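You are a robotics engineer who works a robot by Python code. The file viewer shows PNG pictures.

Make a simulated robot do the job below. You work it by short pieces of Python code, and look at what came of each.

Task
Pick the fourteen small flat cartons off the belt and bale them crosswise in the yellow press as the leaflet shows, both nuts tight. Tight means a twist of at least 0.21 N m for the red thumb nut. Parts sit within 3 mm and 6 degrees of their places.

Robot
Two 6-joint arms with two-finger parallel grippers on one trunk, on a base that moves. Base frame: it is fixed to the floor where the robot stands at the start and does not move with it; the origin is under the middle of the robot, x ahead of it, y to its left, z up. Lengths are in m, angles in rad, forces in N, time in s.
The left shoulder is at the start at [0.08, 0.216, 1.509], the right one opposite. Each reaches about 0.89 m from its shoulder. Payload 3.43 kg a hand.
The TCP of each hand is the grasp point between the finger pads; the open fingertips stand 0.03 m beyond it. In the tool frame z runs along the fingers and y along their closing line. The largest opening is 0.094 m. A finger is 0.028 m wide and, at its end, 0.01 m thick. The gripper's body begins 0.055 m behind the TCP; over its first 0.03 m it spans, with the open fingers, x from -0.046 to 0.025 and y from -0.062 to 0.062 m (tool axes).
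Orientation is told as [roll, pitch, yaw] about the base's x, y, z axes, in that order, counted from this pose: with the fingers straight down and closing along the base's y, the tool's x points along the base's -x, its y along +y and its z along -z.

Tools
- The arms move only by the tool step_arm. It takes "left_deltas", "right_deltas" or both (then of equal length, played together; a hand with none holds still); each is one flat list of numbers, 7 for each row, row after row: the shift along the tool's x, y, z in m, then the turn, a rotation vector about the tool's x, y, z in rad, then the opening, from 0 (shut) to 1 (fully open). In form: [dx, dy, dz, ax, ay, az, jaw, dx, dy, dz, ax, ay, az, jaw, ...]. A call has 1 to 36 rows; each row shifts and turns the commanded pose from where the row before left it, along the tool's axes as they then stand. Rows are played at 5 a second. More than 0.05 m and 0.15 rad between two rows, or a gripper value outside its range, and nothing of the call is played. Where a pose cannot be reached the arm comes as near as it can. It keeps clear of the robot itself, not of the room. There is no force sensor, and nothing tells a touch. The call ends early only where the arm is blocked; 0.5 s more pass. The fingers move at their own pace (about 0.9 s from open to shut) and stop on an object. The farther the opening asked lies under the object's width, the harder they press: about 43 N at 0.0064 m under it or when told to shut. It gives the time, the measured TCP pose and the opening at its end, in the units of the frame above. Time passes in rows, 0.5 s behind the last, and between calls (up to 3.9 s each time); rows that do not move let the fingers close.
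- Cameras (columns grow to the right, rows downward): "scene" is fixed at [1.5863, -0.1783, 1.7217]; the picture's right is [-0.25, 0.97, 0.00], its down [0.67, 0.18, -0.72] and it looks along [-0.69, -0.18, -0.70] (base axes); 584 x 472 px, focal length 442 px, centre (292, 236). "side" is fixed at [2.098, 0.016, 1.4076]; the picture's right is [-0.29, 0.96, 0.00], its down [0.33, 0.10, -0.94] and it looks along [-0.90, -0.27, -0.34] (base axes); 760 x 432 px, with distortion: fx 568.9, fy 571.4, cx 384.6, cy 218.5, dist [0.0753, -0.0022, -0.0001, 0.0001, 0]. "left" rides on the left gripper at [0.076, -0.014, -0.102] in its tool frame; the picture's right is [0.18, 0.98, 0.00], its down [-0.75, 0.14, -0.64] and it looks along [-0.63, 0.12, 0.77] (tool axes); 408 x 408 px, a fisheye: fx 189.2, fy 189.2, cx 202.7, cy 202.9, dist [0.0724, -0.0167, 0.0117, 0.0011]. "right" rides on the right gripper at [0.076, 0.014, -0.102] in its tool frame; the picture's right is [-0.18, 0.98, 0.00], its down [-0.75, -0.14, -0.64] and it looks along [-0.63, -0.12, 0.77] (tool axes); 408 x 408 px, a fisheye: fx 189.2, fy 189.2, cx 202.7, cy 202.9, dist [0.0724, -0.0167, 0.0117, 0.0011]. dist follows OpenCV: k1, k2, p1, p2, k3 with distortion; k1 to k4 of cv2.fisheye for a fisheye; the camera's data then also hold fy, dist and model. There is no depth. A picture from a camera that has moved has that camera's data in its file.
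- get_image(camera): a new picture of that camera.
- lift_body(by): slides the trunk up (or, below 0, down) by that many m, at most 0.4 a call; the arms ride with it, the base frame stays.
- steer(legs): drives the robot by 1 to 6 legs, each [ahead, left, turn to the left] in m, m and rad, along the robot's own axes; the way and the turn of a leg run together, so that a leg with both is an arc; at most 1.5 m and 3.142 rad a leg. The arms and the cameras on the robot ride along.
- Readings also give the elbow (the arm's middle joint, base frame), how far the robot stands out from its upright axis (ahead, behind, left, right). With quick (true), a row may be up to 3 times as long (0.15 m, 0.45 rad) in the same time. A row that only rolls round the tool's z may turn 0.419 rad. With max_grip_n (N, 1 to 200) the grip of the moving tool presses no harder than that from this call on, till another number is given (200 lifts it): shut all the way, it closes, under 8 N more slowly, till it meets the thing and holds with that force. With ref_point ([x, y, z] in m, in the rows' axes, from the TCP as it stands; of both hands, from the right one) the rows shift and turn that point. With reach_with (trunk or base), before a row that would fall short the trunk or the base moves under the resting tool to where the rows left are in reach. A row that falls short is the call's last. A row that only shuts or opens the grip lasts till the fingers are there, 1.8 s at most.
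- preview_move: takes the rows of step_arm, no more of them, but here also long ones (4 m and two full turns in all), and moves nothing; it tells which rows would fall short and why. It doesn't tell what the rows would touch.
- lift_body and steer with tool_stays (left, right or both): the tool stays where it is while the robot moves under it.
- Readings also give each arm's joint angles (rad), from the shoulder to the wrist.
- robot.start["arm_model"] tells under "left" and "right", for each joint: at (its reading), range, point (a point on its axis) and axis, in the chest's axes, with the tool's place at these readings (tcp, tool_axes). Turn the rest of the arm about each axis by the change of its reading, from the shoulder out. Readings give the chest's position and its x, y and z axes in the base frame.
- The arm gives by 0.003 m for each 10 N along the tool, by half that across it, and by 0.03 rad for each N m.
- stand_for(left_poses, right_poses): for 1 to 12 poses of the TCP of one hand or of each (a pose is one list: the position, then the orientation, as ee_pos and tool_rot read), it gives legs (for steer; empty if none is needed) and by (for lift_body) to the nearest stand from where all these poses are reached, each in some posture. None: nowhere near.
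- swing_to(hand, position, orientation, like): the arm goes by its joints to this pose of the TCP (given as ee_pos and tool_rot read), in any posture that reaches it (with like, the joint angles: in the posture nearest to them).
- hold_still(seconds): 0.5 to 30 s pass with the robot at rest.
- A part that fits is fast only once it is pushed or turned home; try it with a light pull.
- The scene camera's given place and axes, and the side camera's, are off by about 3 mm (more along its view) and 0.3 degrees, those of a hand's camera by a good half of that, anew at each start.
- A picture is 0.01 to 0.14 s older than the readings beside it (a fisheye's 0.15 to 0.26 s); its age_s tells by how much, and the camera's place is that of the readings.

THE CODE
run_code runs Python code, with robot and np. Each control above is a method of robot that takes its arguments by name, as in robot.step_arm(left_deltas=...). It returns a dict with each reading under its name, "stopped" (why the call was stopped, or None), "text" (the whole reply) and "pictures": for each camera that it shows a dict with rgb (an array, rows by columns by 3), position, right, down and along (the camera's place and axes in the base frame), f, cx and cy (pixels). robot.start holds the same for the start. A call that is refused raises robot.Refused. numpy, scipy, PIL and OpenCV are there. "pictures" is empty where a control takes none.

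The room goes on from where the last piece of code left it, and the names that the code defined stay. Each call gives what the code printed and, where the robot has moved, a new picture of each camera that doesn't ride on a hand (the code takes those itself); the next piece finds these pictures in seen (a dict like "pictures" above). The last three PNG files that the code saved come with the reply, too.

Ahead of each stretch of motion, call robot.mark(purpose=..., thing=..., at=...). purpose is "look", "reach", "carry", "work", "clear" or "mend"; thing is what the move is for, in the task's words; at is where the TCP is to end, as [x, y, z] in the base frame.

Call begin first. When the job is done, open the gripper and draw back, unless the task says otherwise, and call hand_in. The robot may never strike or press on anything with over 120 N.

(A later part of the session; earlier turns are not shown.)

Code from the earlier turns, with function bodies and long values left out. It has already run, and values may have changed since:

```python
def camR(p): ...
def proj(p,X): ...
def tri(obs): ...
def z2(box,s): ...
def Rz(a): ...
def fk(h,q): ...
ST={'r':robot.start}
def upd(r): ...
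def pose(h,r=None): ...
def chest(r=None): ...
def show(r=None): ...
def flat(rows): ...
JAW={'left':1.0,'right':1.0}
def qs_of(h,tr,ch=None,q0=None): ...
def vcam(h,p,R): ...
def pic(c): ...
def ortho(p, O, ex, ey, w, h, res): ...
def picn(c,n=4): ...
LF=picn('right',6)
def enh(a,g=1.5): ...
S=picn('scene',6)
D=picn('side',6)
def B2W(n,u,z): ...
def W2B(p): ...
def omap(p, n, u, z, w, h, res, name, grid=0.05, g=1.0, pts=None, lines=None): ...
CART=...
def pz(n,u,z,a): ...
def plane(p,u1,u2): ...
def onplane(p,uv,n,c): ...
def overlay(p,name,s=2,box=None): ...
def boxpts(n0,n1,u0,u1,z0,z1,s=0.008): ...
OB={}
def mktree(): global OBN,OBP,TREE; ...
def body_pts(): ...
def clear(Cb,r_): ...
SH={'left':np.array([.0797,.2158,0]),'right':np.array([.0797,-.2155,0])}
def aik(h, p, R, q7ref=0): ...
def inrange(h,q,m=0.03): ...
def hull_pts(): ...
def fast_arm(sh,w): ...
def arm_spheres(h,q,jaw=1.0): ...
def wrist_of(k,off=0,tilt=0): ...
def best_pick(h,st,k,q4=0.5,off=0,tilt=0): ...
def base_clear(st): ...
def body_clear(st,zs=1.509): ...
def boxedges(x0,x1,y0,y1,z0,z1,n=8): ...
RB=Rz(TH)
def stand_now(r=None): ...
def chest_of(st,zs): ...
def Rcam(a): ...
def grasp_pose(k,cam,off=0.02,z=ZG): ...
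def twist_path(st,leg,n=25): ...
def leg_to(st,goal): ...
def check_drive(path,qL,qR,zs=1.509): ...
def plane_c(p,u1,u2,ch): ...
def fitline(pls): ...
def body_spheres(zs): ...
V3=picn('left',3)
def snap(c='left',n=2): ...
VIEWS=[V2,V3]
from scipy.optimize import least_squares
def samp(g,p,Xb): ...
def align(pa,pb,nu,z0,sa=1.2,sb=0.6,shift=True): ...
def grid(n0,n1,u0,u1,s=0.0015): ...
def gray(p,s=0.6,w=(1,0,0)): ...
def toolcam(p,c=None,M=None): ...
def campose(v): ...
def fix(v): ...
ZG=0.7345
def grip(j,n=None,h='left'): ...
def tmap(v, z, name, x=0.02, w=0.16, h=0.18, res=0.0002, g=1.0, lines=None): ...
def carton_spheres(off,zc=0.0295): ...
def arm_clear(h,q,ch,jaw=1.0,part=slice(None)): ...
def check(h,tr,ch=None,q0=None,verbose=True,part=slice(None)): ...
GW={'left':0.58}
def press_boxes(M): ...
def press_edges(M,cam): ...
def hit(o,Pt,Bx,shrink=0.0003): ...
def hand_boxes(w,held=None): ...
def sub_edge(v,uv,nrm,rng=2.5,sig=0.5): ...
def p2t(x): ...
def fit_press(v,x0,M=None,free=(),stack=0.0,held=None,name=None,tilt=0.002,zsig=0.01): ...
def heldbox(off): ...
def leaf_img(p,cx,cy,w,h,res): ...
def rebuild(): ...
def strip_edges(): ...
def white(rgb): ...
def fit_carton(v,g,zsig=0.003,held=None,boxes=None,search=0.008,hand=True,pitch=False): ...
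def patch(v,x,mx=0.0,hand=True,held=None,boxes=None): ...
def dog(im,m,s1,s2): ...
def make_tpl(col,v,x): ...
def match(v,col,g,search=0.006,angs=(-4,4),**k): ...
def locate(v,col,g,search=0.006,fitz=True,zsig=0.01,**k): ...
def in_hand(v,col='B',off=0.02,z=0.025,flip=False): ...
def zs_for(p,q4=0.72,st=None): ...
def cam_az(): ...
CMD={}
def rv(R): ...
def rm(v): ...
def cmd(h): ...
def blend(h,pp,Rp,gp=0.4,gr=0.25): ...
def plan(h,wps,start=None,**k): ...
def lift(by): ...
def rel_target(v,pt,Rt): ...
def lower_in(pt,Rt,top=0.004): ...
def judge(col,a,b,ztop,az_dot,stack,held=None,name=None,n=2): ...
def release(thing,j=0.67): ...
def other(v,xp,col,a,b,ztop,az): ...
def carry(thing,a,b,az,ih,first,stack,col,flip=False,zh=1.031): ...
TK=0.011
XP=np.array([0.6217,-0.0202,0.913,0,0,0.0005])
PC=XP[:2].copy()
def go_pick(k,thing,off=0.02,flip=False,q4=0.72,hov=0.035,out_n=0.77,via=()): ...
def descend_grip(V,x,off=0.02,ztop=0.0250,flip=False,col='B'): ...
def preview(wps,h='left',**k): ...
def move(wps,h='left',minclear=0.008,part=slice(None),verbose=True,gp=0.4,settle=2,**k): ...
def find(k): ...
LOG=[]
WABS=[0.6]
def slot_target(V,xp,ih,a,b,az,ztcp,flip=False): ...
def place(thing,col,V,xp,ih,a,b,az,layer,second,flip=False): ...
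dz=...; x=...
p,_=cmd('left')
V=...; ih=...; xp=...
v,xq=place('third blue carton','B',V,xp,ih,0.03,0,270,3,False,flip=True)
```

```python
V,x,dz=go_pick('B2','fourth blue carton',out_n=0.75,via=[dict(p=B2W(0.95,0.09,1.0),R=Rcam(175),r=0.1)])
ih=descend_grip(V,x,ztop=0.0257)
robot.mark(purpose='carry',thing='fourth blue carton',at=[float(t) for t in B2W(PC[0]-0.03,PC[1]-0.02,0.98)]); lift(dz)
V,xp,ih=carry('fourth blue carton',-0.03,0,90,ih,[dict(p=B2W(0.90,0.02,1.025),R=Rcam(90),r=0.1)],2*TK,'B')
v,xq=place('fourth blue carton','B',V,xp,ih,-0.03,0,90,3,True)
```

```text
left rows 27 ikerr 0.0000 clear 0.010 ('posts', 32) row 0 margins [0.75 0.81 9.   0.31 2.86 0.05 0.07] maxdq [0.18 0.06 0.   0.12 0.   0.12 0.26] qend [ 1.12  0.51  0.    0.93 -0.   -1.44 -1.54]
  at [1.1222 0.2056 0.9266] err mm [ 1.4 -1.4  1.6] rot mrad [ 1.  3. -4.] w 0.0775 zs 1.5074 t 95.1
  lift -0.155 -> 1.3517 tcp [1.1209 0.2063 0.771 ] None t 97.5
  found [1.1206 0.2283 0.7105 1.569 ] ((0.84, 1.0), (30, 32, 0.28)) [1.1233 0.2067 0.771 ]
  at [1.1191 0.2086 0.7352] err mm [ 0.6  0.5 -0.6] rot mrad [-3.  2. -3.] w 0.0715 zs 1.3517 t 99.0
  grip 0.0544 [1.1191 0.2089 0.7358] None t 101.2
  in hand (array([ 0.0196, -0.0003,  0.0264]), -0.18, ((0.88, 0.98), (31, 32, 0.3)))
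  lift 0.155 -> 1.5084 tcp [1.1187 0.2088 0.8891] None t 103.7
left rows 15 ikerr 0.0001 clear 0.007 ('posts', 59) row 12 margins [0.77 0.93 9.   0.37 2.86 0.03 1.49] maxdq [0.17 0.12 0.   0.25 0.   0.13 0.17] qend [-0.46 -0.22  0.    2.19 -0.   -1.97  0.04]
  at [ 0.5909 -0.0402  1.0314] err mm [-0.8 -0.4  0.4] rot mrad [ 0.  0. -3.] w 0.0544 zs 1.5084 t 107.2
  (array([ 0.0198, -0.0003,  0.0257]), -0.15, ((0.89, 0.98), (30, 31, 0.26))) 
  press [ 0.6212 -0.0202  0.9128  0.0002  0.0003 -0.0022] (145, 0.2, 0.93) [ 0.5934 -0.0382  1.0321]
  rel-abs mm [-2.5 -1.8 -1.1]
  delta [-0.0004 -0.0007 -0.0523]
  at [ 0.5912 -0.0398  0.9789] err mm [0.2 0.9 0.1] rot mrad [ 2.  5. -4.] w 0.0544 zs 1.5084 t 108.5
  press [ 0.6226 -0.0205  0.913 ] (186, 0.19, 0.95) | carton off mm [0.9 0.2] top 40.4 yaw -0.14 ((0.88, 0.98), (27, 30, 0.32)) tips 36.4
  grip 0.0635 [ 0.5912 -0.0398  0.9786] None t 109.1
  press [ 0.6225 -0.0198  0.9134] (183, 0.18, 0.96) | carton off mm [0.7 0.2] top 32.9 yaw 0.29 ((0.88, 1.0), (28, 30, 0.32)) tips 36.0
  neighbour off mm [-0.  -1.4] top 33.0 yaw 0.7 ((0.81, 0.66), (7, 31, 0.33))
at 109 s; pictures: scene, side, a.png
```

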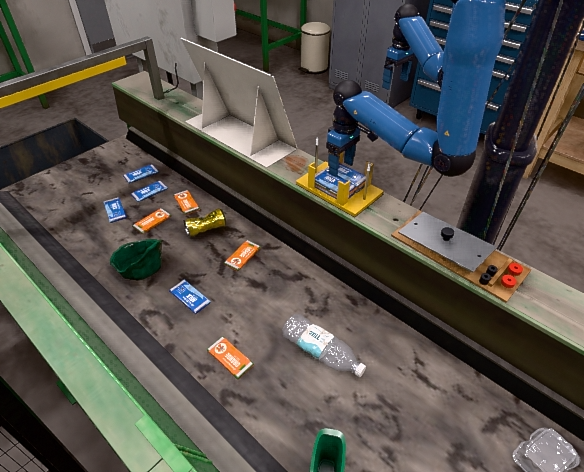

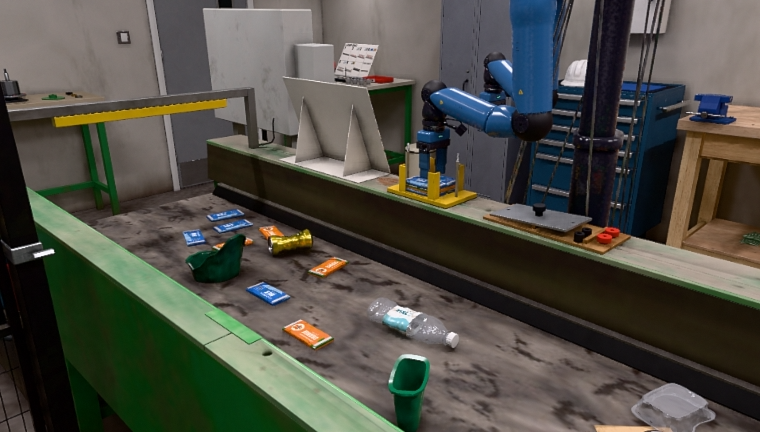

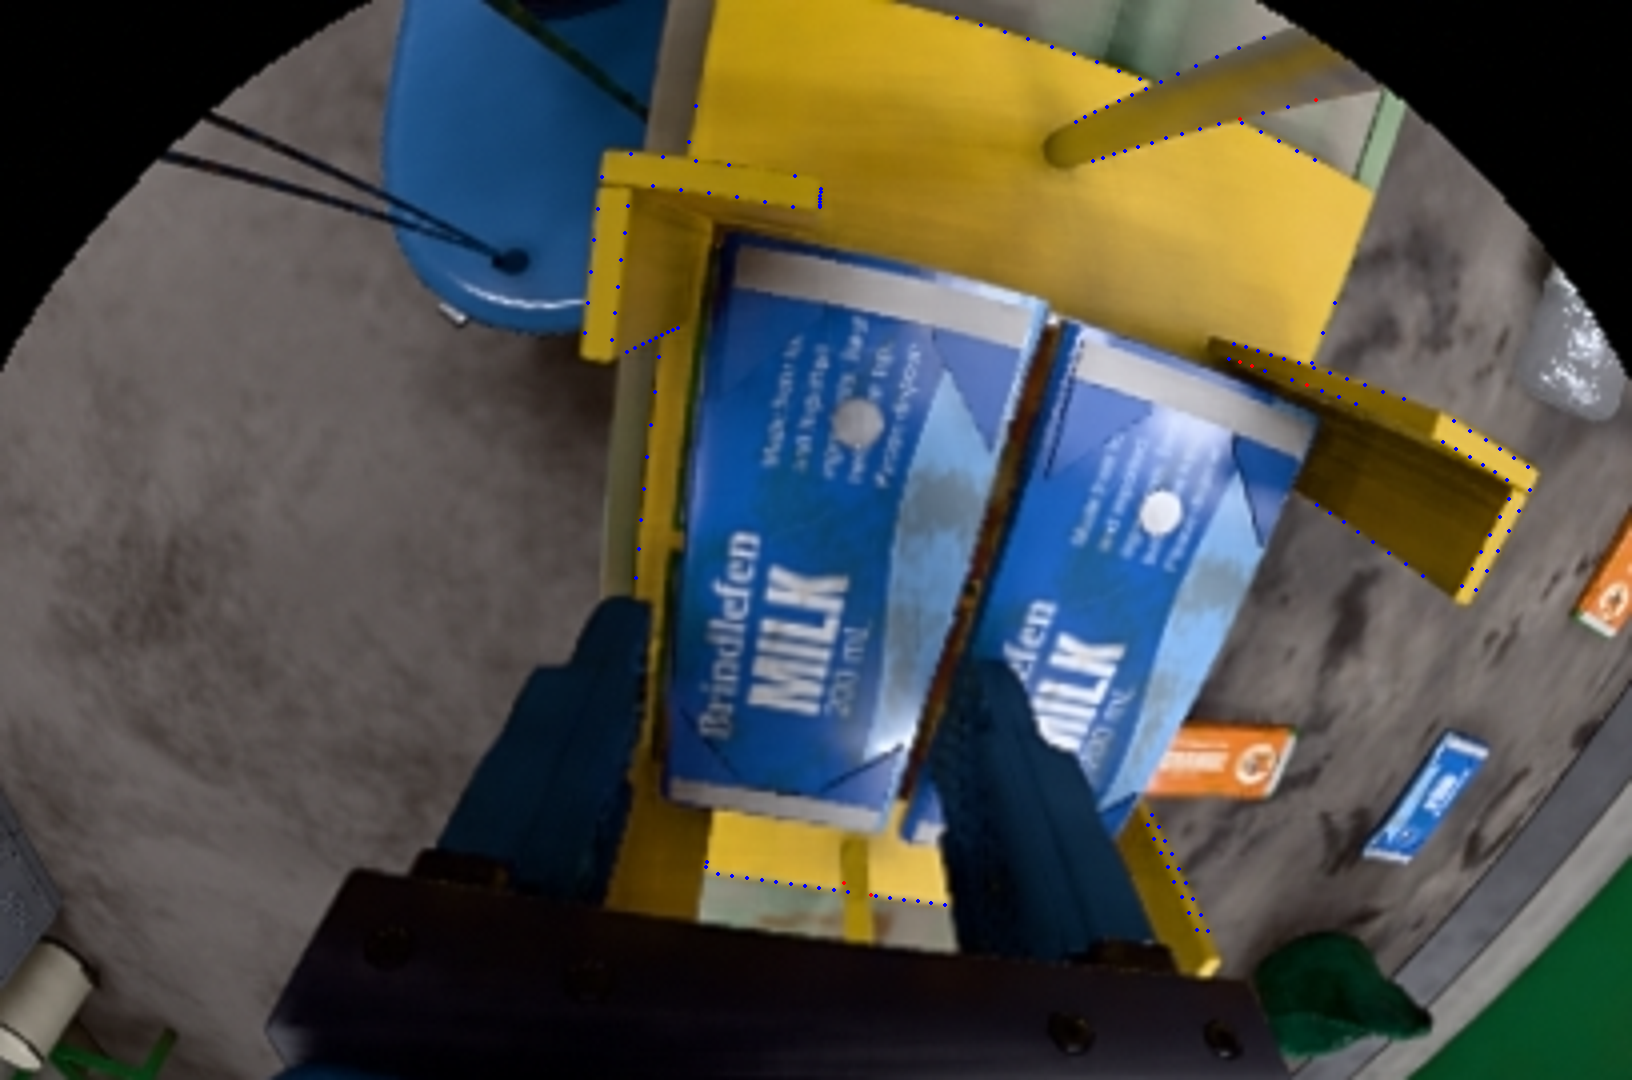

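```python
V,x,dz=go_pick('O2','third orange carton',flip=True,out_n=0.76)
ih=descend_grip(V,x,ztop=0.0252,flip=True,col='O')
robot.mark(purpose='carry',thing='third orange carton',at=[float(t) for t in B2W(PC[0]-0.02,PC[1]-0.03,0.985)]); lift(dz)
V,xp,ih=carry('third orange carton',0,-0.03,0,ih,[],3*TK,'O',flip=True)
v,xq=place('third orange carton','O',V,xp,ih,0,-0.03,0,4,False,flip=True)
```

```text
left rows 15 ikerr 0.0001 clear 0.009 ('posts', 32) row 0 margins [1.03 0.91 9.   0.39 2.86 0.03 1.75] maxdq [0.16 0.13 0.   0.22 0.   0.09 0.16] qend [ 0.84  0.69  0.    0.89 -0.   -1.58 -1.26]
  at [1.1523 0.0457 1.0152] err mm [0.3 0.7 1. ] rot mrad [ 0. -2.  1.] w 0.0762 zs 1.5084 t 112.6
  lift -0.245 -> 1.2637 tcp [1.1531 0.0462 0.7715] None t 116.1
  found [ 1.1535  0.0672  0.7111 -1.5708] ((0.85, 1.0), (29, 32, 0.32)) [1.1533 0.0474 0.7719]
  at [1.1517 0.0454 0.7358] err mm [-1.1 -0.   0.8] rot mrad [-1. -0.  6.] w 0.0711 zs 1.2637 t 117.9
  grip 0.0542 [1.152  0.0453 0.7356] None t 119.8
  in hand (array([ 0.0199, -0.0004,  0.0254]), -0.14, ((0.72, 0.98), (29, 32, 0.35)))
  lift 0.245 -> 1.5082 tcp [1.1507 0.0468 0.9799] None t 123.3
left rows 17 ikerr 0.0001 clear 0.006 ('posts', 59) row 15 margins [1.04 0.96 9.   0.4  2.86 0.03 0.84] maxdq [0.16 0.11 0.   0.2  0.   0.09 0.16] qend [-0.42 -0.19  0.    2.16 -0.   -1.97 -1.57]
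  at [ 0.6027 -0.05    1.0313] err mm [1.  0.2 0.3] rot mrad [-2. -1.  5.] w 0.0544 zs 1.5082 t 127.2
  (array([ 0.0201, -0.0004,  0.0251]), -0.26, ((0.86, 0.98), (32, 28, 0.25))) 
  press [ 0.622  -0.0204  0.9132  0.0004 -0.0002 -0.0039] (201, 0.12, 0.94) [ 0.604  -0.0489  1.0321]
  rel-abs mm [-1.5 -1.5 -0.8]
  delta [-0.0012 -0.0011 -0.0491]
  at [ 0.6007 -0.0505  0.9822] err mm [-0.2  0.8  0.2] rot mrad [-2. -1.  3.] w 0.0544 zs 1.5082 t 128.8
  press [ 0.6223 -0.0206  0.9125] (225, 0.16, 0.91) | carton off mm [ 0.4 -0.2] top 43.2 yaw 0.03 ((0.88, 0.98), (29, 17, 0.23)) tips 39.8
  grip 0.0631 [ 0.6008 -0.0507  0.9819] None t 129.6
  press [ 0.6223 -0.0207  0.9124] (228, 0.17, 0.92) | carton off mm [ 0.5 -0.2] top 43.3 yaw -0.07 ((0.87, 1.0), (29, 16, 0.25)) tips 39.6
at 130 s; pictures: scene, side, a.png
```

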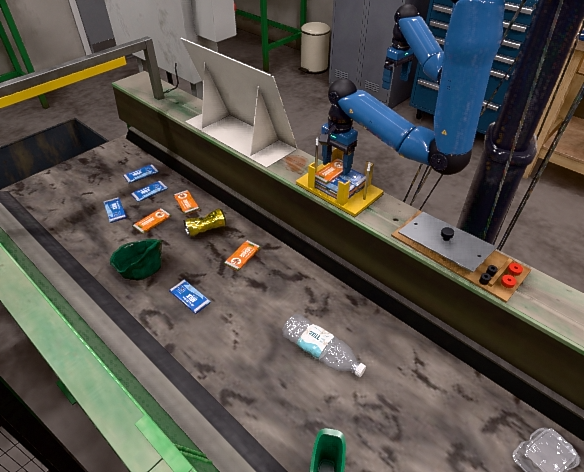

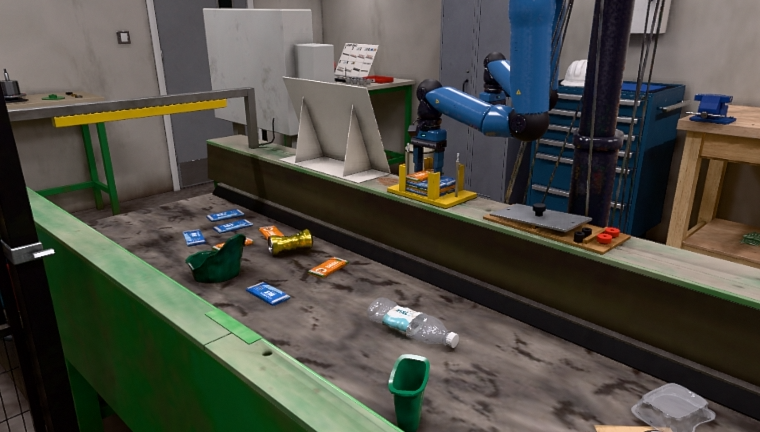

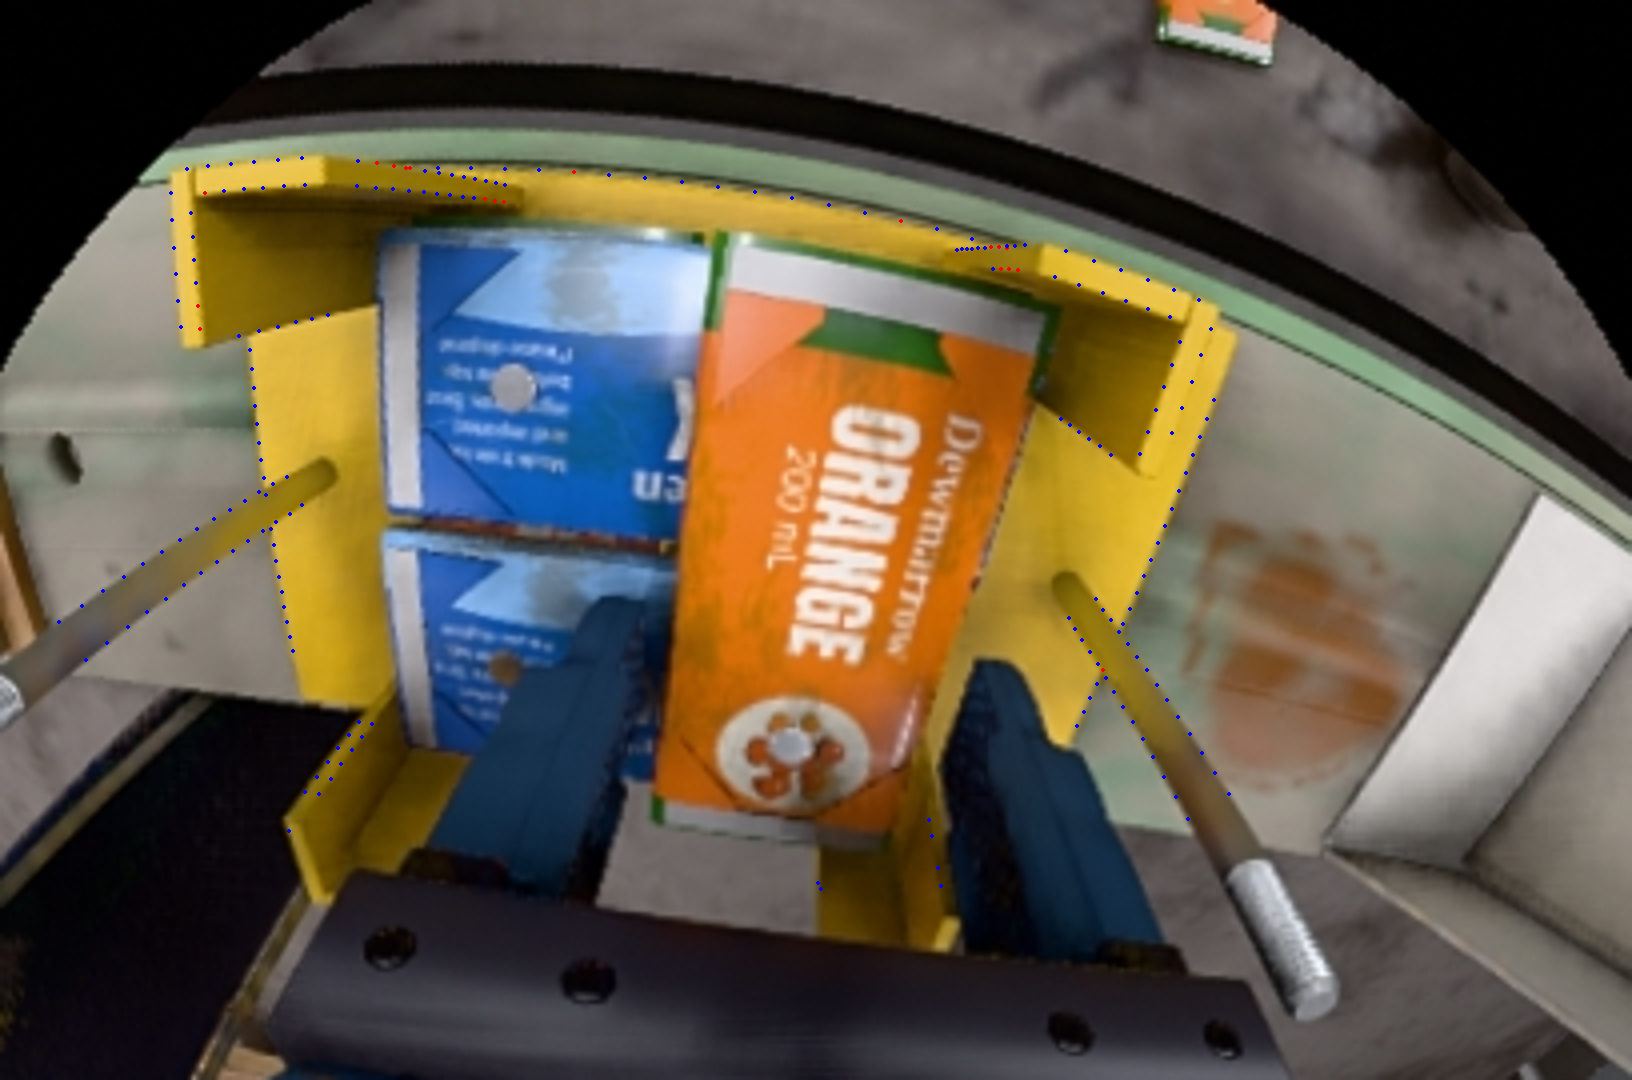

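```python
def lift(by,minclear=0.012):
    cp,cR=chest(); cl=[arm_clear(h,ST['r'][h+'_joint angles'],(cp+[0,0,z],cR),max(JAW[h],GW.get(h,0))) for z in np.linspace(0,by,12)[1:] for h in('left','right')]; assert min(cl)[0]>minclear,min(cl)
    p,R=cmd('left'); z0=cp[2]; r=upd(robot.lift_body(by=float(by))); dz=r['chest position'][2]-z0; blend('left',p+[0,0,dz if abs(dz-by)>0.002 else by],R); CMD.pop('right',None)
    print('  lift',round(by,3),'->',r['chest position'][2],'tcp',W2B(pose('left')[0]),r['stopped'],'clear %.3f'%min(cl)[0],min(cl)[1],'t',r['time_s']); return r
def pick_clear(k,st,zs,off=0.02,flip=False,hs=(0,0.035)):
    out=[]
    for hv in hs:
        pg,Rg=grasp_pose(k,CART[k][2]+(180 if flip else 0),off=off,z=ZG+hv); ch=chest_of(st,zs); q=aik('left',ch[1].T@(pg-ch[0]),ch[1].T@Rg)
        out.append(None if q is None else (round(arm_clear('left',q,ch,0.8)[0],3),arm_clear('left',q,ch,0.8)[1:],q.round(2).tolist()))
    return out
pg,_=grasp_pose('O4',10.3,z=ZG)
for q4 in(0.62,0.72): print(zs_for(pg,q4),pick_clear('O4',stand_now()[0],zs_for(pg,q4)))
```

```text
1.4027783192709928 [(0.042, ('posts', 13), [0.16, 0.52, 0.0, 0.62, 0.0, -1.14, -1.97]), (0.03, ('posts', 13), [0.16, 0.43, 0.0, 0.88, 0.0, -1.32, -1.97])]
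1.3916630430739017 [(0.031, ('posts', 13), [0.16, 0.48, 0.0, 0.72, 0.0, -1.2, -1.97]), (0.023, ('posts', 13), [0.16, 0.42, 0.0, 0.95, 0.0, -1.37, -1.97])]
at 130 s; pictures: none, as the robot has not moved
```

```python
V,x,dz=go_pick('O4','fourth orange carton',out_n=0.74,q4=0.62,hov=0.03)
ih=descend_grip(V,x,ztop=0.0254,col='O'); show()
robot.mark(purpose='carry',thing='fourth orange carton',at=[float(t) for t in B2W(PC[0]+0.02,PC[1]+0.03,0.99)]); lift(1.509-chest()[0][2])
V,xp,ih=carry('fourth orange carton',0,0.03,180,ih,[dict(p=B2W(0.87,-0.09,0.99),R=Rcam(95),r=0.1)],3*TK,'O')
v,xq=place('fourth orange carton','O',V,xp,ih,0,0.03,180,4,True)
```

```text
left rows 10 ikerr 0.0001 clear 0.008 ('rods', 35) row 1 margins [1.45 0.94 9.   0.41 2.86 0.04 0.97] maxdq [0.16 0.13 0.   0.29 0.   0.16 0.16] qend [ 0.16  0.44  0.    0.85 -0.   -1.3  -1.97]
  at [ 0.8681 -0.181   0.871 ] err mm [ 0.7 -0.4  1.1] rot mrad [ 1. -5. -2.] w 0.0773 zs 1.5082 t 132.1
  lift -0.105 -> 1.4038 tcp [ 0.8673 -0.1815  0.7659] None clear 0.030 posts t 134.0
  found [ 0.8861 -0.1769  0.7107  0.1818] ((0.92, 1.0), (30, 28, 0.35)) [ 0.8686 -0.1797  0.7662]
  at [ 0.8643 -0.18    0.7351] err mm [-1.   1.9 -0.1] rot mrad [ 1. -5. -7.] w 0.0714 zs 1.4039 t 135.6
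  grip 0.0543 [ 0.8642 -0.1805  0.7353] None t 137.9
  in hand (array([ 0.0211, -0.0001,  0.0253]), -0.03, ((0.92, 0.98), (30, 32, 0.33)))
t 137.9 stopped None base [0.4277, 0.0083, -1.637] chest [0.4274, 0.0095, 1.4039]
  left [0.6783, -0.5651, 0.7353] [-0.002, 0.005, 2.831] w 0.0543 q [0.154, 0.508, 0.0, 0.641, -0.003, -1.148, -1.965]
  right [-0.0196, -0.2102, 0.9139] [-0.001, -0.005, -2.144] w 0.0942 q [0.901, -0.202, 0.0, 2.138, 0.0, -1.929, -0.396]
  lift 0.105 -> 1.5081 tcp [ 0.8652 -0.1815  0.8402] None clear 0.047 posts t 139.7
left rows 25 ikerr 0.0001 clear 0.006 ('posts', 41) row 23 margins [1.55 0.79 9.   0.27 2.86 0.03 1.1 ] maxdq [0.19 0.08 0.   0.15 0.   0.09 0.19] qend [-0.23 -0.36  0.    2.3  -0.   -1.94  1.38]
  at [0.6443 0.0107 1.0305] err mm [ 1.4  0.9 -0.5] rot mrad [ 2.  4. -0.] w 0.0543 zs 1.5082 t 145.2
  (array([ 0.0211, -0.0002,  0.0251]), -0.11, ((0.86, 0.98), (32, 32, 0.28))) 
  press [ 0.6224 -0.0211  0.9127 -0.0002  0.0014 -0.0012] (224, 0.15, 0.92) [0.6459 0.0099 1.0311]
  rel-abs mm [-1.8 -0.7 -0.5]
  delta [-0.0013 -0.0004 -0.0407]
  at [0.6431 0.0082 0.9906] err mm [ 1.  -1.6  0.5] rot mrad [ 1.  5. -4.] w 0.0543 zs 1.5082 t 146.6
  press [ 0.6238 -0.0184  0.9122] (214, 0.15, 0.94) | carton off mm [-0.6 -1.7] top 53.5 yaw -0.04 ((0.87, 0.98), (31, 32, 0.27)) tips 48.7
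  at [0.6432 0.0096 0.9908] err mm [ 0.4 -1.4  0.6] rot mrad [ 1.  4. -3.] w 0.0543 zs 1.508 t 147.3
  press [ 0.6217 -0.0208  0.9122] (222, 0.12, 0.95) | carton off mm [0.2 0.3] top 52.9 yaw -0.05 ((0.87, 0.98), (31, 32, 0.27)) tips 48.1
  grip 0.0631 [0.6432 0.0094 0.9909] None t 148.1
  press [ 0.6218 -0.0209  0.9121] (226, 0.13, 0.96) | carton off mm [-0.   0.1] top 45.1 yaw -0.15 ((0.86, 1.0), (30, 32, 0.27)) tips 48.4
  neighbour off mm [ 0.7 -0.1] top 44.0 yaw 0.19 ((0.88, 0.75), (6, 32, 0.3))
at 148 s; pictures: scene, side, a.png
```

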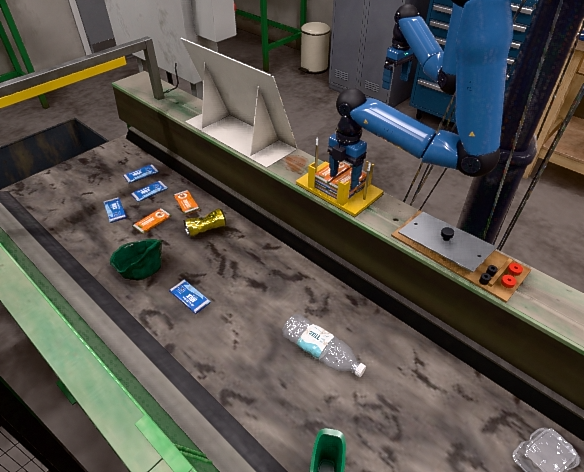

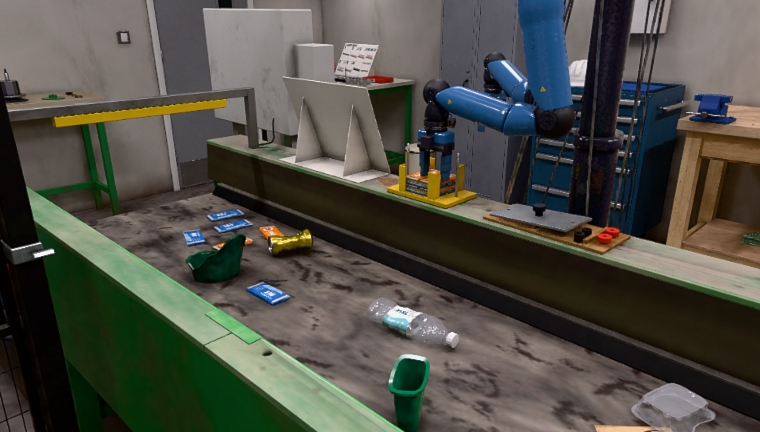

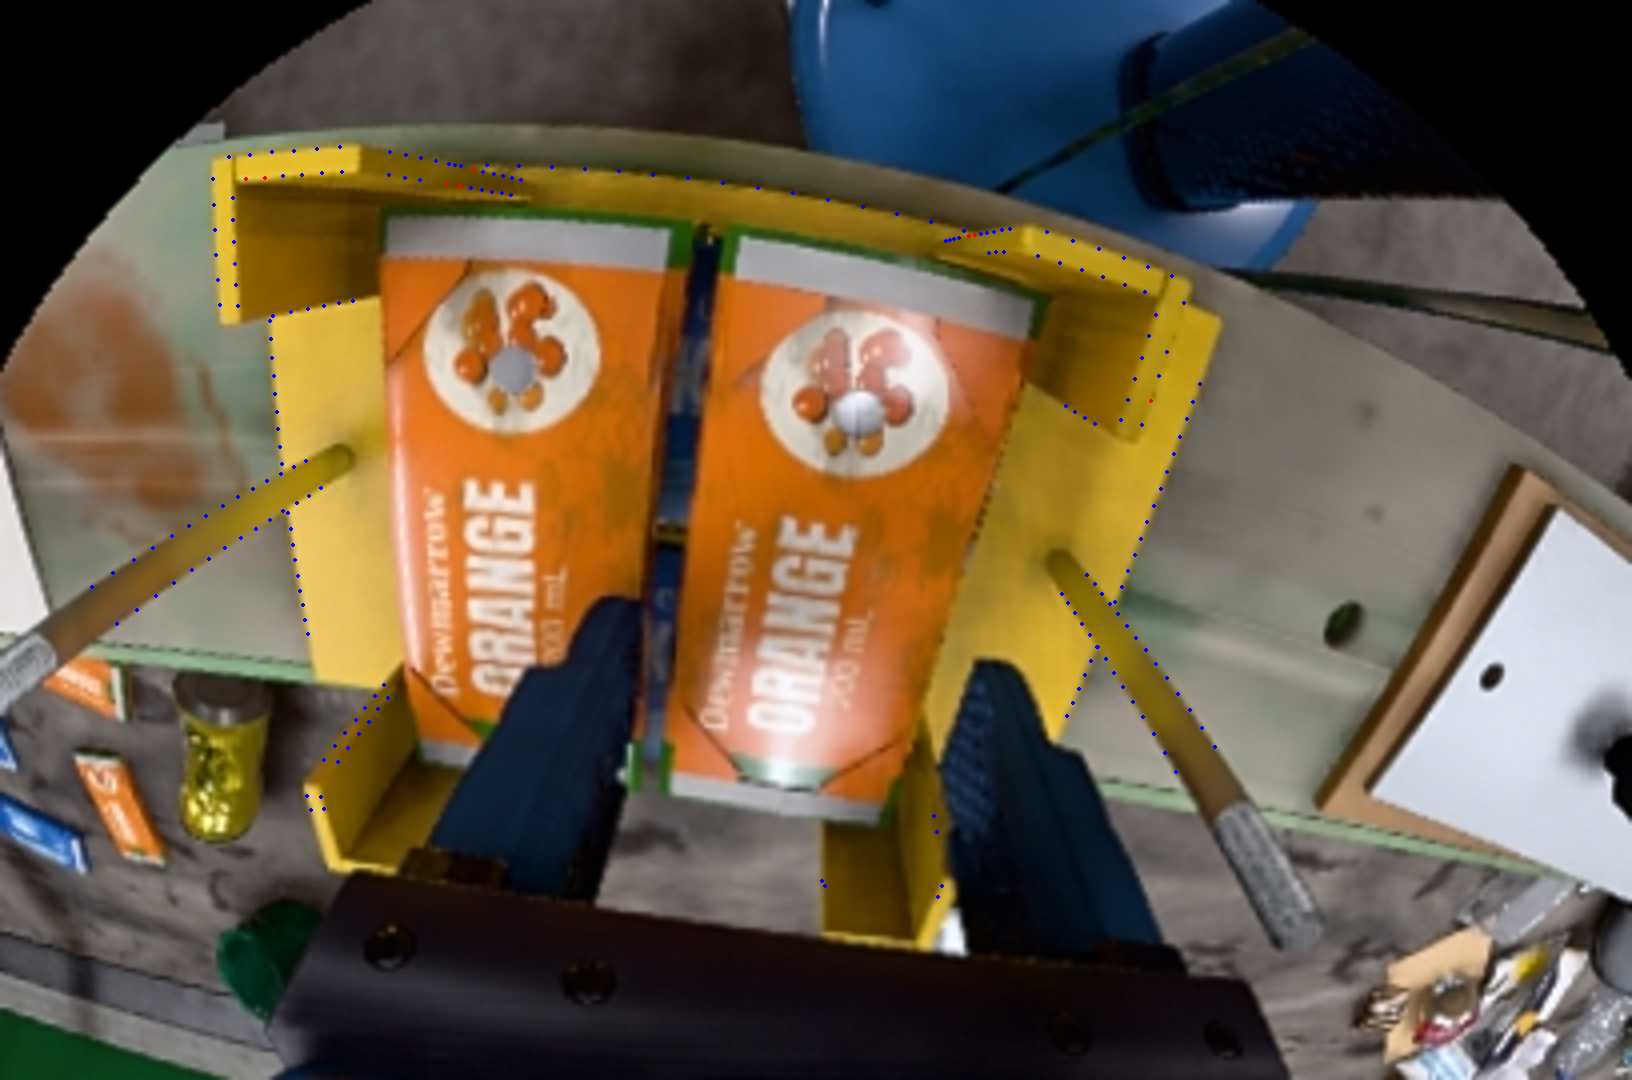

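```python
# calibrate the fixed cameras on points known from the hand camera
A=z2((170,30),6); B=z2((270,60),6)
known={'pc1':(0.07,-0.1115,0),'pc2':(0.07,0.1115,0),'pc3':(-0.07,0.1115,0),'pc4':(-0.07,-0.1115,0),'rod1bot':(0,-.0917,0),'rod2bot':(0,.0917,0)}
pts_={'pc1':(A(756,905),B(704,768)),'pc2':(A(1113,1103),B(1058,870)),'pc3':(A(1283,965),B(1243,800)),'pc4':(A(933,789),B(888,710)),'rod1bot':(A(877,860),B(827,742)),'rod2bot':(A(1167,1016),B(1119,820))}
cs={'B3':(0.9797,0.0096,180.2),'B4':(0.951,-0.0796,176.1),'O3':(0.8332,0.0521,82.8),'O4':(0.8865,-0.177,10.4),'O1':(0.8215,0.2715,-90.8),'B1':(0.8554,0.418,0.8),'B2':(1.1206,0.228,89.9),'O2':(1.153,0.0665,-90)}
CAL={}
for nm,cam,i in(('S',S,0),('D',D,1)):
    W=[RB@(XP[:3]+known[k]) for k in known]; uv=[pts_[k][i] for k in known]
    for k,(n,u,a) in cs.items():
        x,q=match(cam,k[0],[n,u,0.7102,np.radians(a)],search=0.012,angs=(0,0),hand=False)
        if q[0]>0.5: W.append(B2W(n,u,0.7102)); uv.append(proj(cam,RB@x[:3])[0])
    W=np.array(W); uv=np.array(uv)
    def adj(x,cam=cam):
        c=dict(cam); M=rm(x[3:])@camR(cam); c.update(position=cam['position']+x[:3],right=M[:,0],down=M[:,1],along=M[:,2]); return c
    r=least_squares(lambda x:np.r_[(proj(adj(x),W)-uv).ravel()/0.3,x[:3]/0.003,x[3:]/0.005],np.zeros(6),loss='soft_l1'); CAL[nm]=adj(r.x); print(nm,len(W),r.x,np.abs(r.fun[:-6]).mean()*.3)
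SC,DC=CAL['S'],CAL['D']
lf=z2((0,0),2.5)
print('TL',W2B(tri([(SC,A(65,47)),(DC,B(78,100))])[0]),W2B(tri([(SC,A(65,47)),(DC,B(78,100)),(LF,lf(262,486))])[0]),tri([(SC,A(65,47)),(DC,B(78,100)),(LF,lf(262,486))])[1])
print('TR',W2B(tri([(SC,A(622,278)),(DC,B(582,167))])[0]),W2B(tri([(SC,A(622,278)),(DC,B(582,167)),(LF,lf(868,400))])[0]),tri([(SC,A(622,278)),(DC,B(582,167)),(LF,lf(868,400))])[1])
print('BR',W2B(tri([(SC,A(763,708)),(DC,B(722,680))])[0]))
for k,a in(('B5',-89),('B6',72),('B7',174),('B8',170),('O5',182),('O6',-105)):
    n,u,_=CART[k]; x,q=match(SC,k[0],[n,u,0.7102,np.radians(a)],search=0.012,hand=False); print(k,x[:2],np.degrees(x[3]),q); CART[k]=(float(x[0]),float(x[1]),float(np.degrees(x[3])))
omap(fix(VIEWS[-1]),0.6,-0.05,0.903,0.6,0.25,0.0004,'a.png',0.01)
omap(fix(V3),1.0,-0.4,0.76,0.5,0.5,0.0006,'b.png',0.05); omap(SC,1.0,-0.4,0.76,0.5,0.5,0.0006,'c.png',0.05)
```

```text
S 14 [ 0.0028 -0.0004 -0.0007  0.0034  0.0008  0.0018] 0.17668828269028888
D 14 [-0.0028 -0.0009 -0.0015 -0.0009 -0.0016 -0.0022] 0.22642451256280585
TL [ 0.6532 -0.6713  1.1857] [ 0.6493 -0.6768  1.1857] [0.77, 0.35, 1.67]
TR [ 0.6513 -0.2545  1.186 ] [ 0.6501 -0.2571  1.1859] [0.49, 0.38, 1.36]
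BR [ 0.5457 -0.2592  0.9028]
B5 [ 1.1024 -0.1684] -88.6 (0.84, 1.0)
B6 [ 1.0442 -0.6667] 69.7586744955557 (0.81, 1.0)
B7 [ 0.9011 -0.6674] 173.08082050905352 (0.82, 1.0)
B8 [ 0.8615 -0.7826] 168.9965369954854 (0.79, 1.0)
O5 [ 0.989  -0.5219] 181.85110876451952 (0.79, 1.0)
O6 [ 0.8472 -0.5163] -106.81292978681792 (0.79, 1.0)
at 148 s; pictures: a.png, b.png, c.png
```

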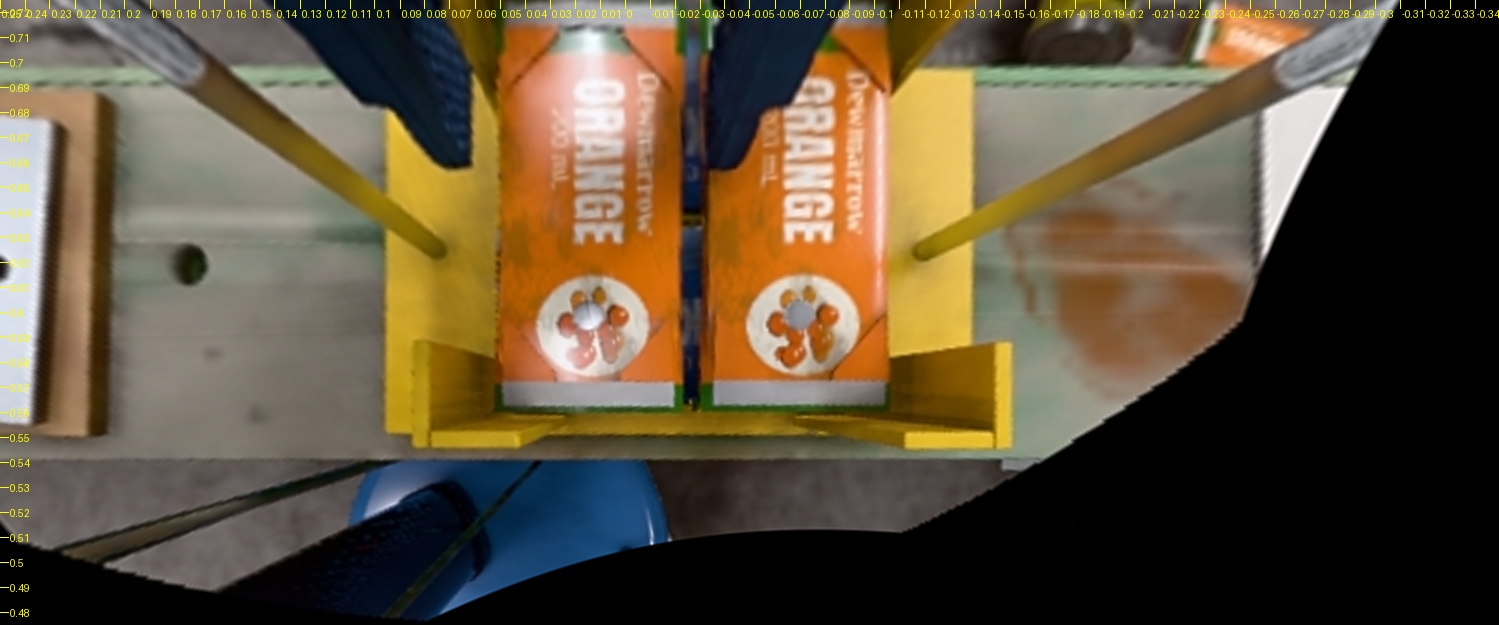

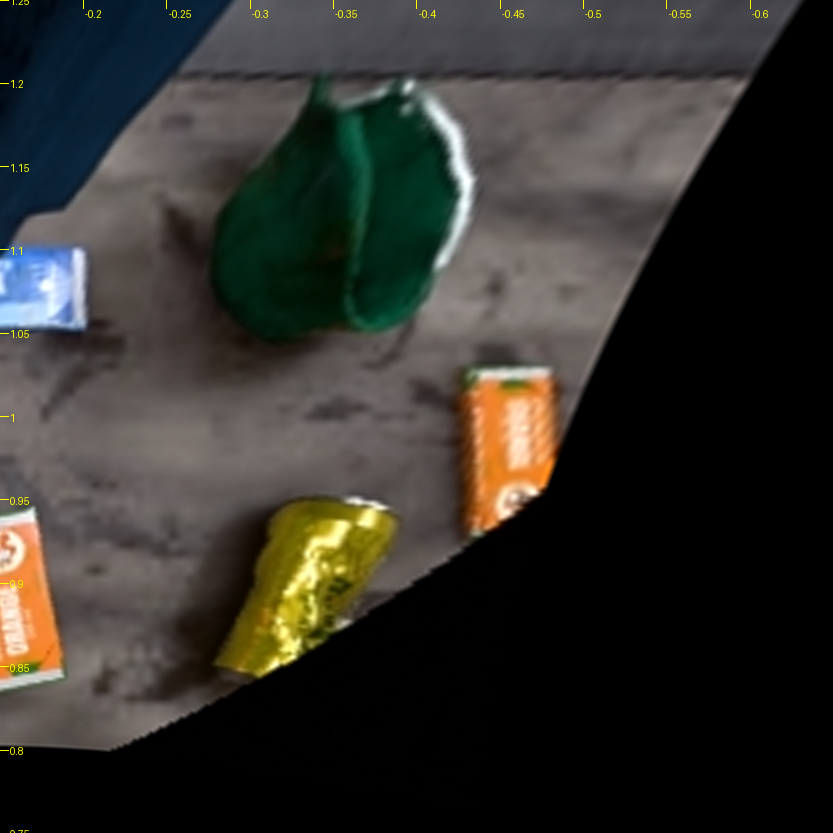

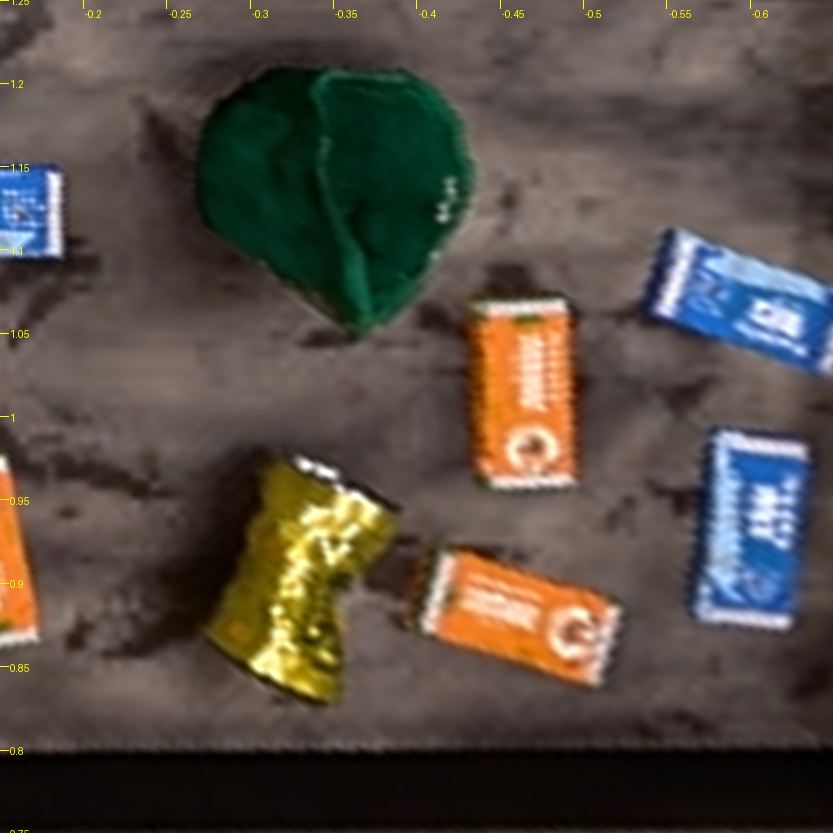

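```python
OB['leaflet']=np.array([[.546+.106*t,u,.903+.285*t] for t in np.linspace(0,1,70) for u in np.linspace(-.678,-.254,90)]+[[(.55+.085*t)*(1-s)+(.69-.055*t)*s,u,.905+.23*t] for t in np.linspace(0,1,40) for s in np.linspace(0,1,15) for u in(-.34,-.59)])
OB['ledge']=np.vstack([boxpts(.540,.707,-1.17,1.2,.868,.904,.008),boxpts(.608,.707,-1.17,1.2,.47,.87,.012)])
OB['junk']=np.vstack([boxpts(.95,1.03,.1,.34,.7,.765,.012),boxpts(.81,.96,-.42,-.30,.7,.765,.012),boxpts(1.05,1.21,-.45,-.29,.7,.80,.012),boxpts(1.15,1.25,.33,.42,.7,.85,.012)])
mktree()
def wrist_of(k,off=0,tilt=0):
    n,u,a=CART[k]; d=np.array([np.cos(np.radians(a)),np.sin(np.radians(a)),0]); return np.array([n,u,ZG+.205+.001])-d*off
for ph in(-72,-76,-80,-84,-88):
    p_=np.radians(ph); n=max(x for x in np.arange(.36,.43,.001) if body_clear((x,-.2,p_))[0]>0.007); u=min(x for x in np.arange(-.5,-.3,.002) if base_clear(np.array((n,x,p_)))>0.012)
    st=(n,u,p_); print(ph,round(n,3),round(u,3),(Rz(p_)@SH['left']+[n,u,0])[:2],[(k,best_pick('left',st,k,.46,off)[::2]) for k,off in(('B6',.02),('B7',.025),('B8',.025),('O5',.025))])
for u in np.arange(-.06,.2,.02):
    st=(0.385,u,np.radians(-80)); print(round(u,2),[(k,best_pick('left',st,k,.55,off)) for k,off in(('O6',.02),('O5',.0),('B5',.02))])
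```

```text
-72 0.393 -0.408 [ 0.6229 -0.4171] [('B6', (0.055, 1.407)), ('B7', (0.046, 1.493)), ('B8', (0.025, 1.445)), ('O5', (0.073, 1.486))]
-76 0.397 -0.398 [ 0.6257 -0.4231] [('B6', (0.059, 1.413)), ('B7', (0.048, 1.497)), ('B8', (0.027, 1.451)), ('O5', (0.075, 1.489))]
-80 0.402 -0.386 [ 0.6284 -0.427 ] [('B6', (0.062, 1.417)), ('B7', (0.05, 1.5)), ('B8', (0.029, 1.455)), ('O5', (0.077, 1.491))]
-84 0.394 -0.376 [ 0.6169 -0.4327] [('B6', (0.053, 1.41)), ('B7', (0.043, 1.496)), ('B8', (0.022, 1.453)), ('O5', (0.069, 1.484))]
-88 0.385 -0.364 [ 0.6035 -0.4361] [('B6', (0.041, 1.399)), ('B7', (0.035, 1.49)), ('B8', (0.013, 1.448)), ('O5', (0.059, 1.475))]
-0.06 [('O6', (0.001, 'leaflet', 1.43, 0.55)), ('O5', (0.027, 'leaflet', 1.308, 0.55)), ('B5', (0.125, 'leaflet', 1.401, 0.55))]
-0.04 [('O6', (0.007, 'leaflet', 1.413, 0.55)), ('O5', (0.041, 'leaflet', 1.284, 0.55)), ('B5', (0.138, 'leaflet', 1.399, 0.55))]
-0.02 [('O6', (0.016, 'leaflet', 1.395, 0.55)), ('O5', (0.057, 'leaflet', 1.257, 0.55)), ('B5', (0.146, 'posts', 1.395, 0.55))]
0.0 [('O6', (0.027, 'leaflet', 1.375, 0.55)), ('O5', (0.068, 'rods', 1.226, 0.55)), ('B5', (0.144, 'posts', 1.391, 0.55))]
0.02 [('O6', (0.038, 'leaflet', 1.353, 0.55)), ('O5', (0.041, 'rods', 1.189, 0.55)), ('B5', (0.143, 'posts', 1.386, 0.55))]
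0.04 [('O6', (0.05, 'leaflet', 1.329, 0.55)), ('O5', (0.016, 'rods', 1.143, 0.55)), ('B5', (0.142, 'posts', 1.379, 0.55))]
0.06 [('O6', (0.06, 'leaflet', 1.302, 0.55)), ('O5', (-0.008, 'posts', 1.082, 0.55)), ('B5', (0.14, 'posts', 1.372, 0.55))]
0.08 [('O6', (0.054, 'rods', 1.271, 0.55)), ('O5', None), ('B5', (0.139, 'posts', 1.364, 0.55))]
0.1 [('O6', (0.039, 'rods', 1.236, 0.55)), ('O5', None), ('B5', (0.138, 'posts', 1.355, 0.55))]
0.12 [('O6', (0.024, 'rods', 1.195, 0.55)), ('O5', None), ('B5', (0.134, 'posts', 1.344, 0.55))]
0.14 [('O6', (0.003, 'posts', 1.144, 0.55)), ('O5', None), ('B5', (0.128, 'posts', 1.332, 0.55))]
0.16 [('O6', (-0.045, 'rods', 1.071, 0.55)), ('O5', None), ('B5', (0.123, 'posts', 1.319, 0.55))]
0.18 [('O6', None), ('O5', None), ('B5', (0.117, 'posts', 1.304, 0.55))]
at 148 s; pictures: none, as the robot has not moved
```

```python
CART['B5']=(1.1015,-0.168,271.2)
pg,_=grasp_pose('B5',271.2,z=ZG); print(zs_for(pg,0.62),pick_clear('B5',stand_now()[0],zs_for(pg,0.62)))
V,x,dz=go_pick('B5','fifth blue carton',out_n=0.78,q4=0.62,hov=0.03)
ih=descend_grip(V,x,ztop=0.0252)
robot.mark(purpose='carry',thing='fifth blue carton',at=[float(t) for t in B2W(PC[0]-0.03,PC[1]-0.02,0.995)]); lift(1.509-chest()[0][2])
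V,xp,ih=carry('fifth blue carton',-0.03,0,90,ih,[dict(p=B2W(0.94,-0.09,1.035),R=Rcam(180),r=0.1)],4*TK,'B')
v,xq=place('fifth blue carton','B',V,xp,ih,-0.03,0,90,5,False)
```

```text
1.1886551677476591 [(0.054, ('junk', 29), [0.51, 0.9, 0.0, 0.62, 0.0, -1.52, 2.23]), (0.067, ('posts', 9), [0.51, 0.88, 0.0, 0.77, 0.0, -1.65, 2.23])]
left rows 16 ikerr 0.0001 clear 0.008 ('posts', 35) row 1 margins [1.35 0.78 9.   0.29 2.86 0.   0.77] maxdq [0.17 0.12 0.   0.21 0.   0.09 0.17] qend [ 0.51  0.88  0.    0.75 -0.   -1.63  2.23]
  at [ 1.0997 -0.1487  1.0847] err mm [-1.3 -0.7  0.9] rot mrad [5. 2. 6.] w 0.0773 zs 1.5084 t 152.3
  lift -0.319 -> 1.1899 tcp [ 1.0993 -0.147   0.7661] None clear 0.066 posts t 156.6
  found [ 1.1037 -0.1684  0.7116  4.7178] ((0.87, 1.0), (32, 32, 0.22)) [ 1.1016 -0.1473  0.7671]
  at [ 1.101  -0.1464  0.7354] err mm [-1.1  2.6  0.3] rot mrad [ 3. -3. -1.] w 0.0744 zs 1.1898 t 158.6
  grip 0.0542 [ 1.1032 -0.1481  0.7352] None t 160.6
  in hand (array([ 0.0201, -0.0003,  0.026 ]), -0.18, ((0.89, 0.98), (32, 32, 0.3)))
  lift 0.319 -> 1.5074 tcp [ 1.1036 -0.1493  1.054 ] None clear 0.061 junk t 165.2
left rows 27 ikerr 0.0000 clear 0.006 ('posts', 41) row 24 margins [1.36 0.94 9.   0.38 2.86 0.02 0.85] maxdq [0.17 0.08 0.   0.14 0.   0.06 0.17] qend [-0.46 -0.22  0.    2.19 -0.   -1.97  0.04]
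  at [ 0.5925 -0.0389  1.0318] err mm [0.8 1.4 0.8] rot mrad [-4. -4. -1.] w 0.0541 zs 1.5074 t 171.1
  (array([ 0.0203, -0.0003,  0.0255]), -0.06, ((0.89, 0.98), (29, 30, 0.32))) 
  press [ 0.6243 -0.0216  0.9137  0.0004  0.0003  0.0018] (123, 0.18, 0.9) [ 0.5943 -0.0394  1.0327]
  rel-abs mm [ 0.3 -1.7 -0.8]
  delta [ 0.0001 -0.0015 -0.038 ]
  at [ 0.5926 -0.0409  0.9949] err mm [0.4 0.3 1.5] rot mrad [-4. -2. -2.] w 0.0541 zs 1.5074 t 172.5
  press [ 0.623  -0.0217  0.9136] (158, 0.17, 0.97) | carton off mm [-0.7  0.7] top 55.0 yaw 0.02 ((0.88, 0.98), (26, 32, 0.35)) tips 50.9
  grip 0.0634 [ 0.5922 -0.0406  0.9946] None t 173.2
  press [ 0.6231 -0.0217  0.9138] (153, 0.17, 0.97) | carton off mm [-1.3  1.1] top 55.0 yaw -0.03 ((0.88, 1.0), (24, 32, 0.32)) tips 50.4
at 173 s; pictures: scene, side, a.png
```

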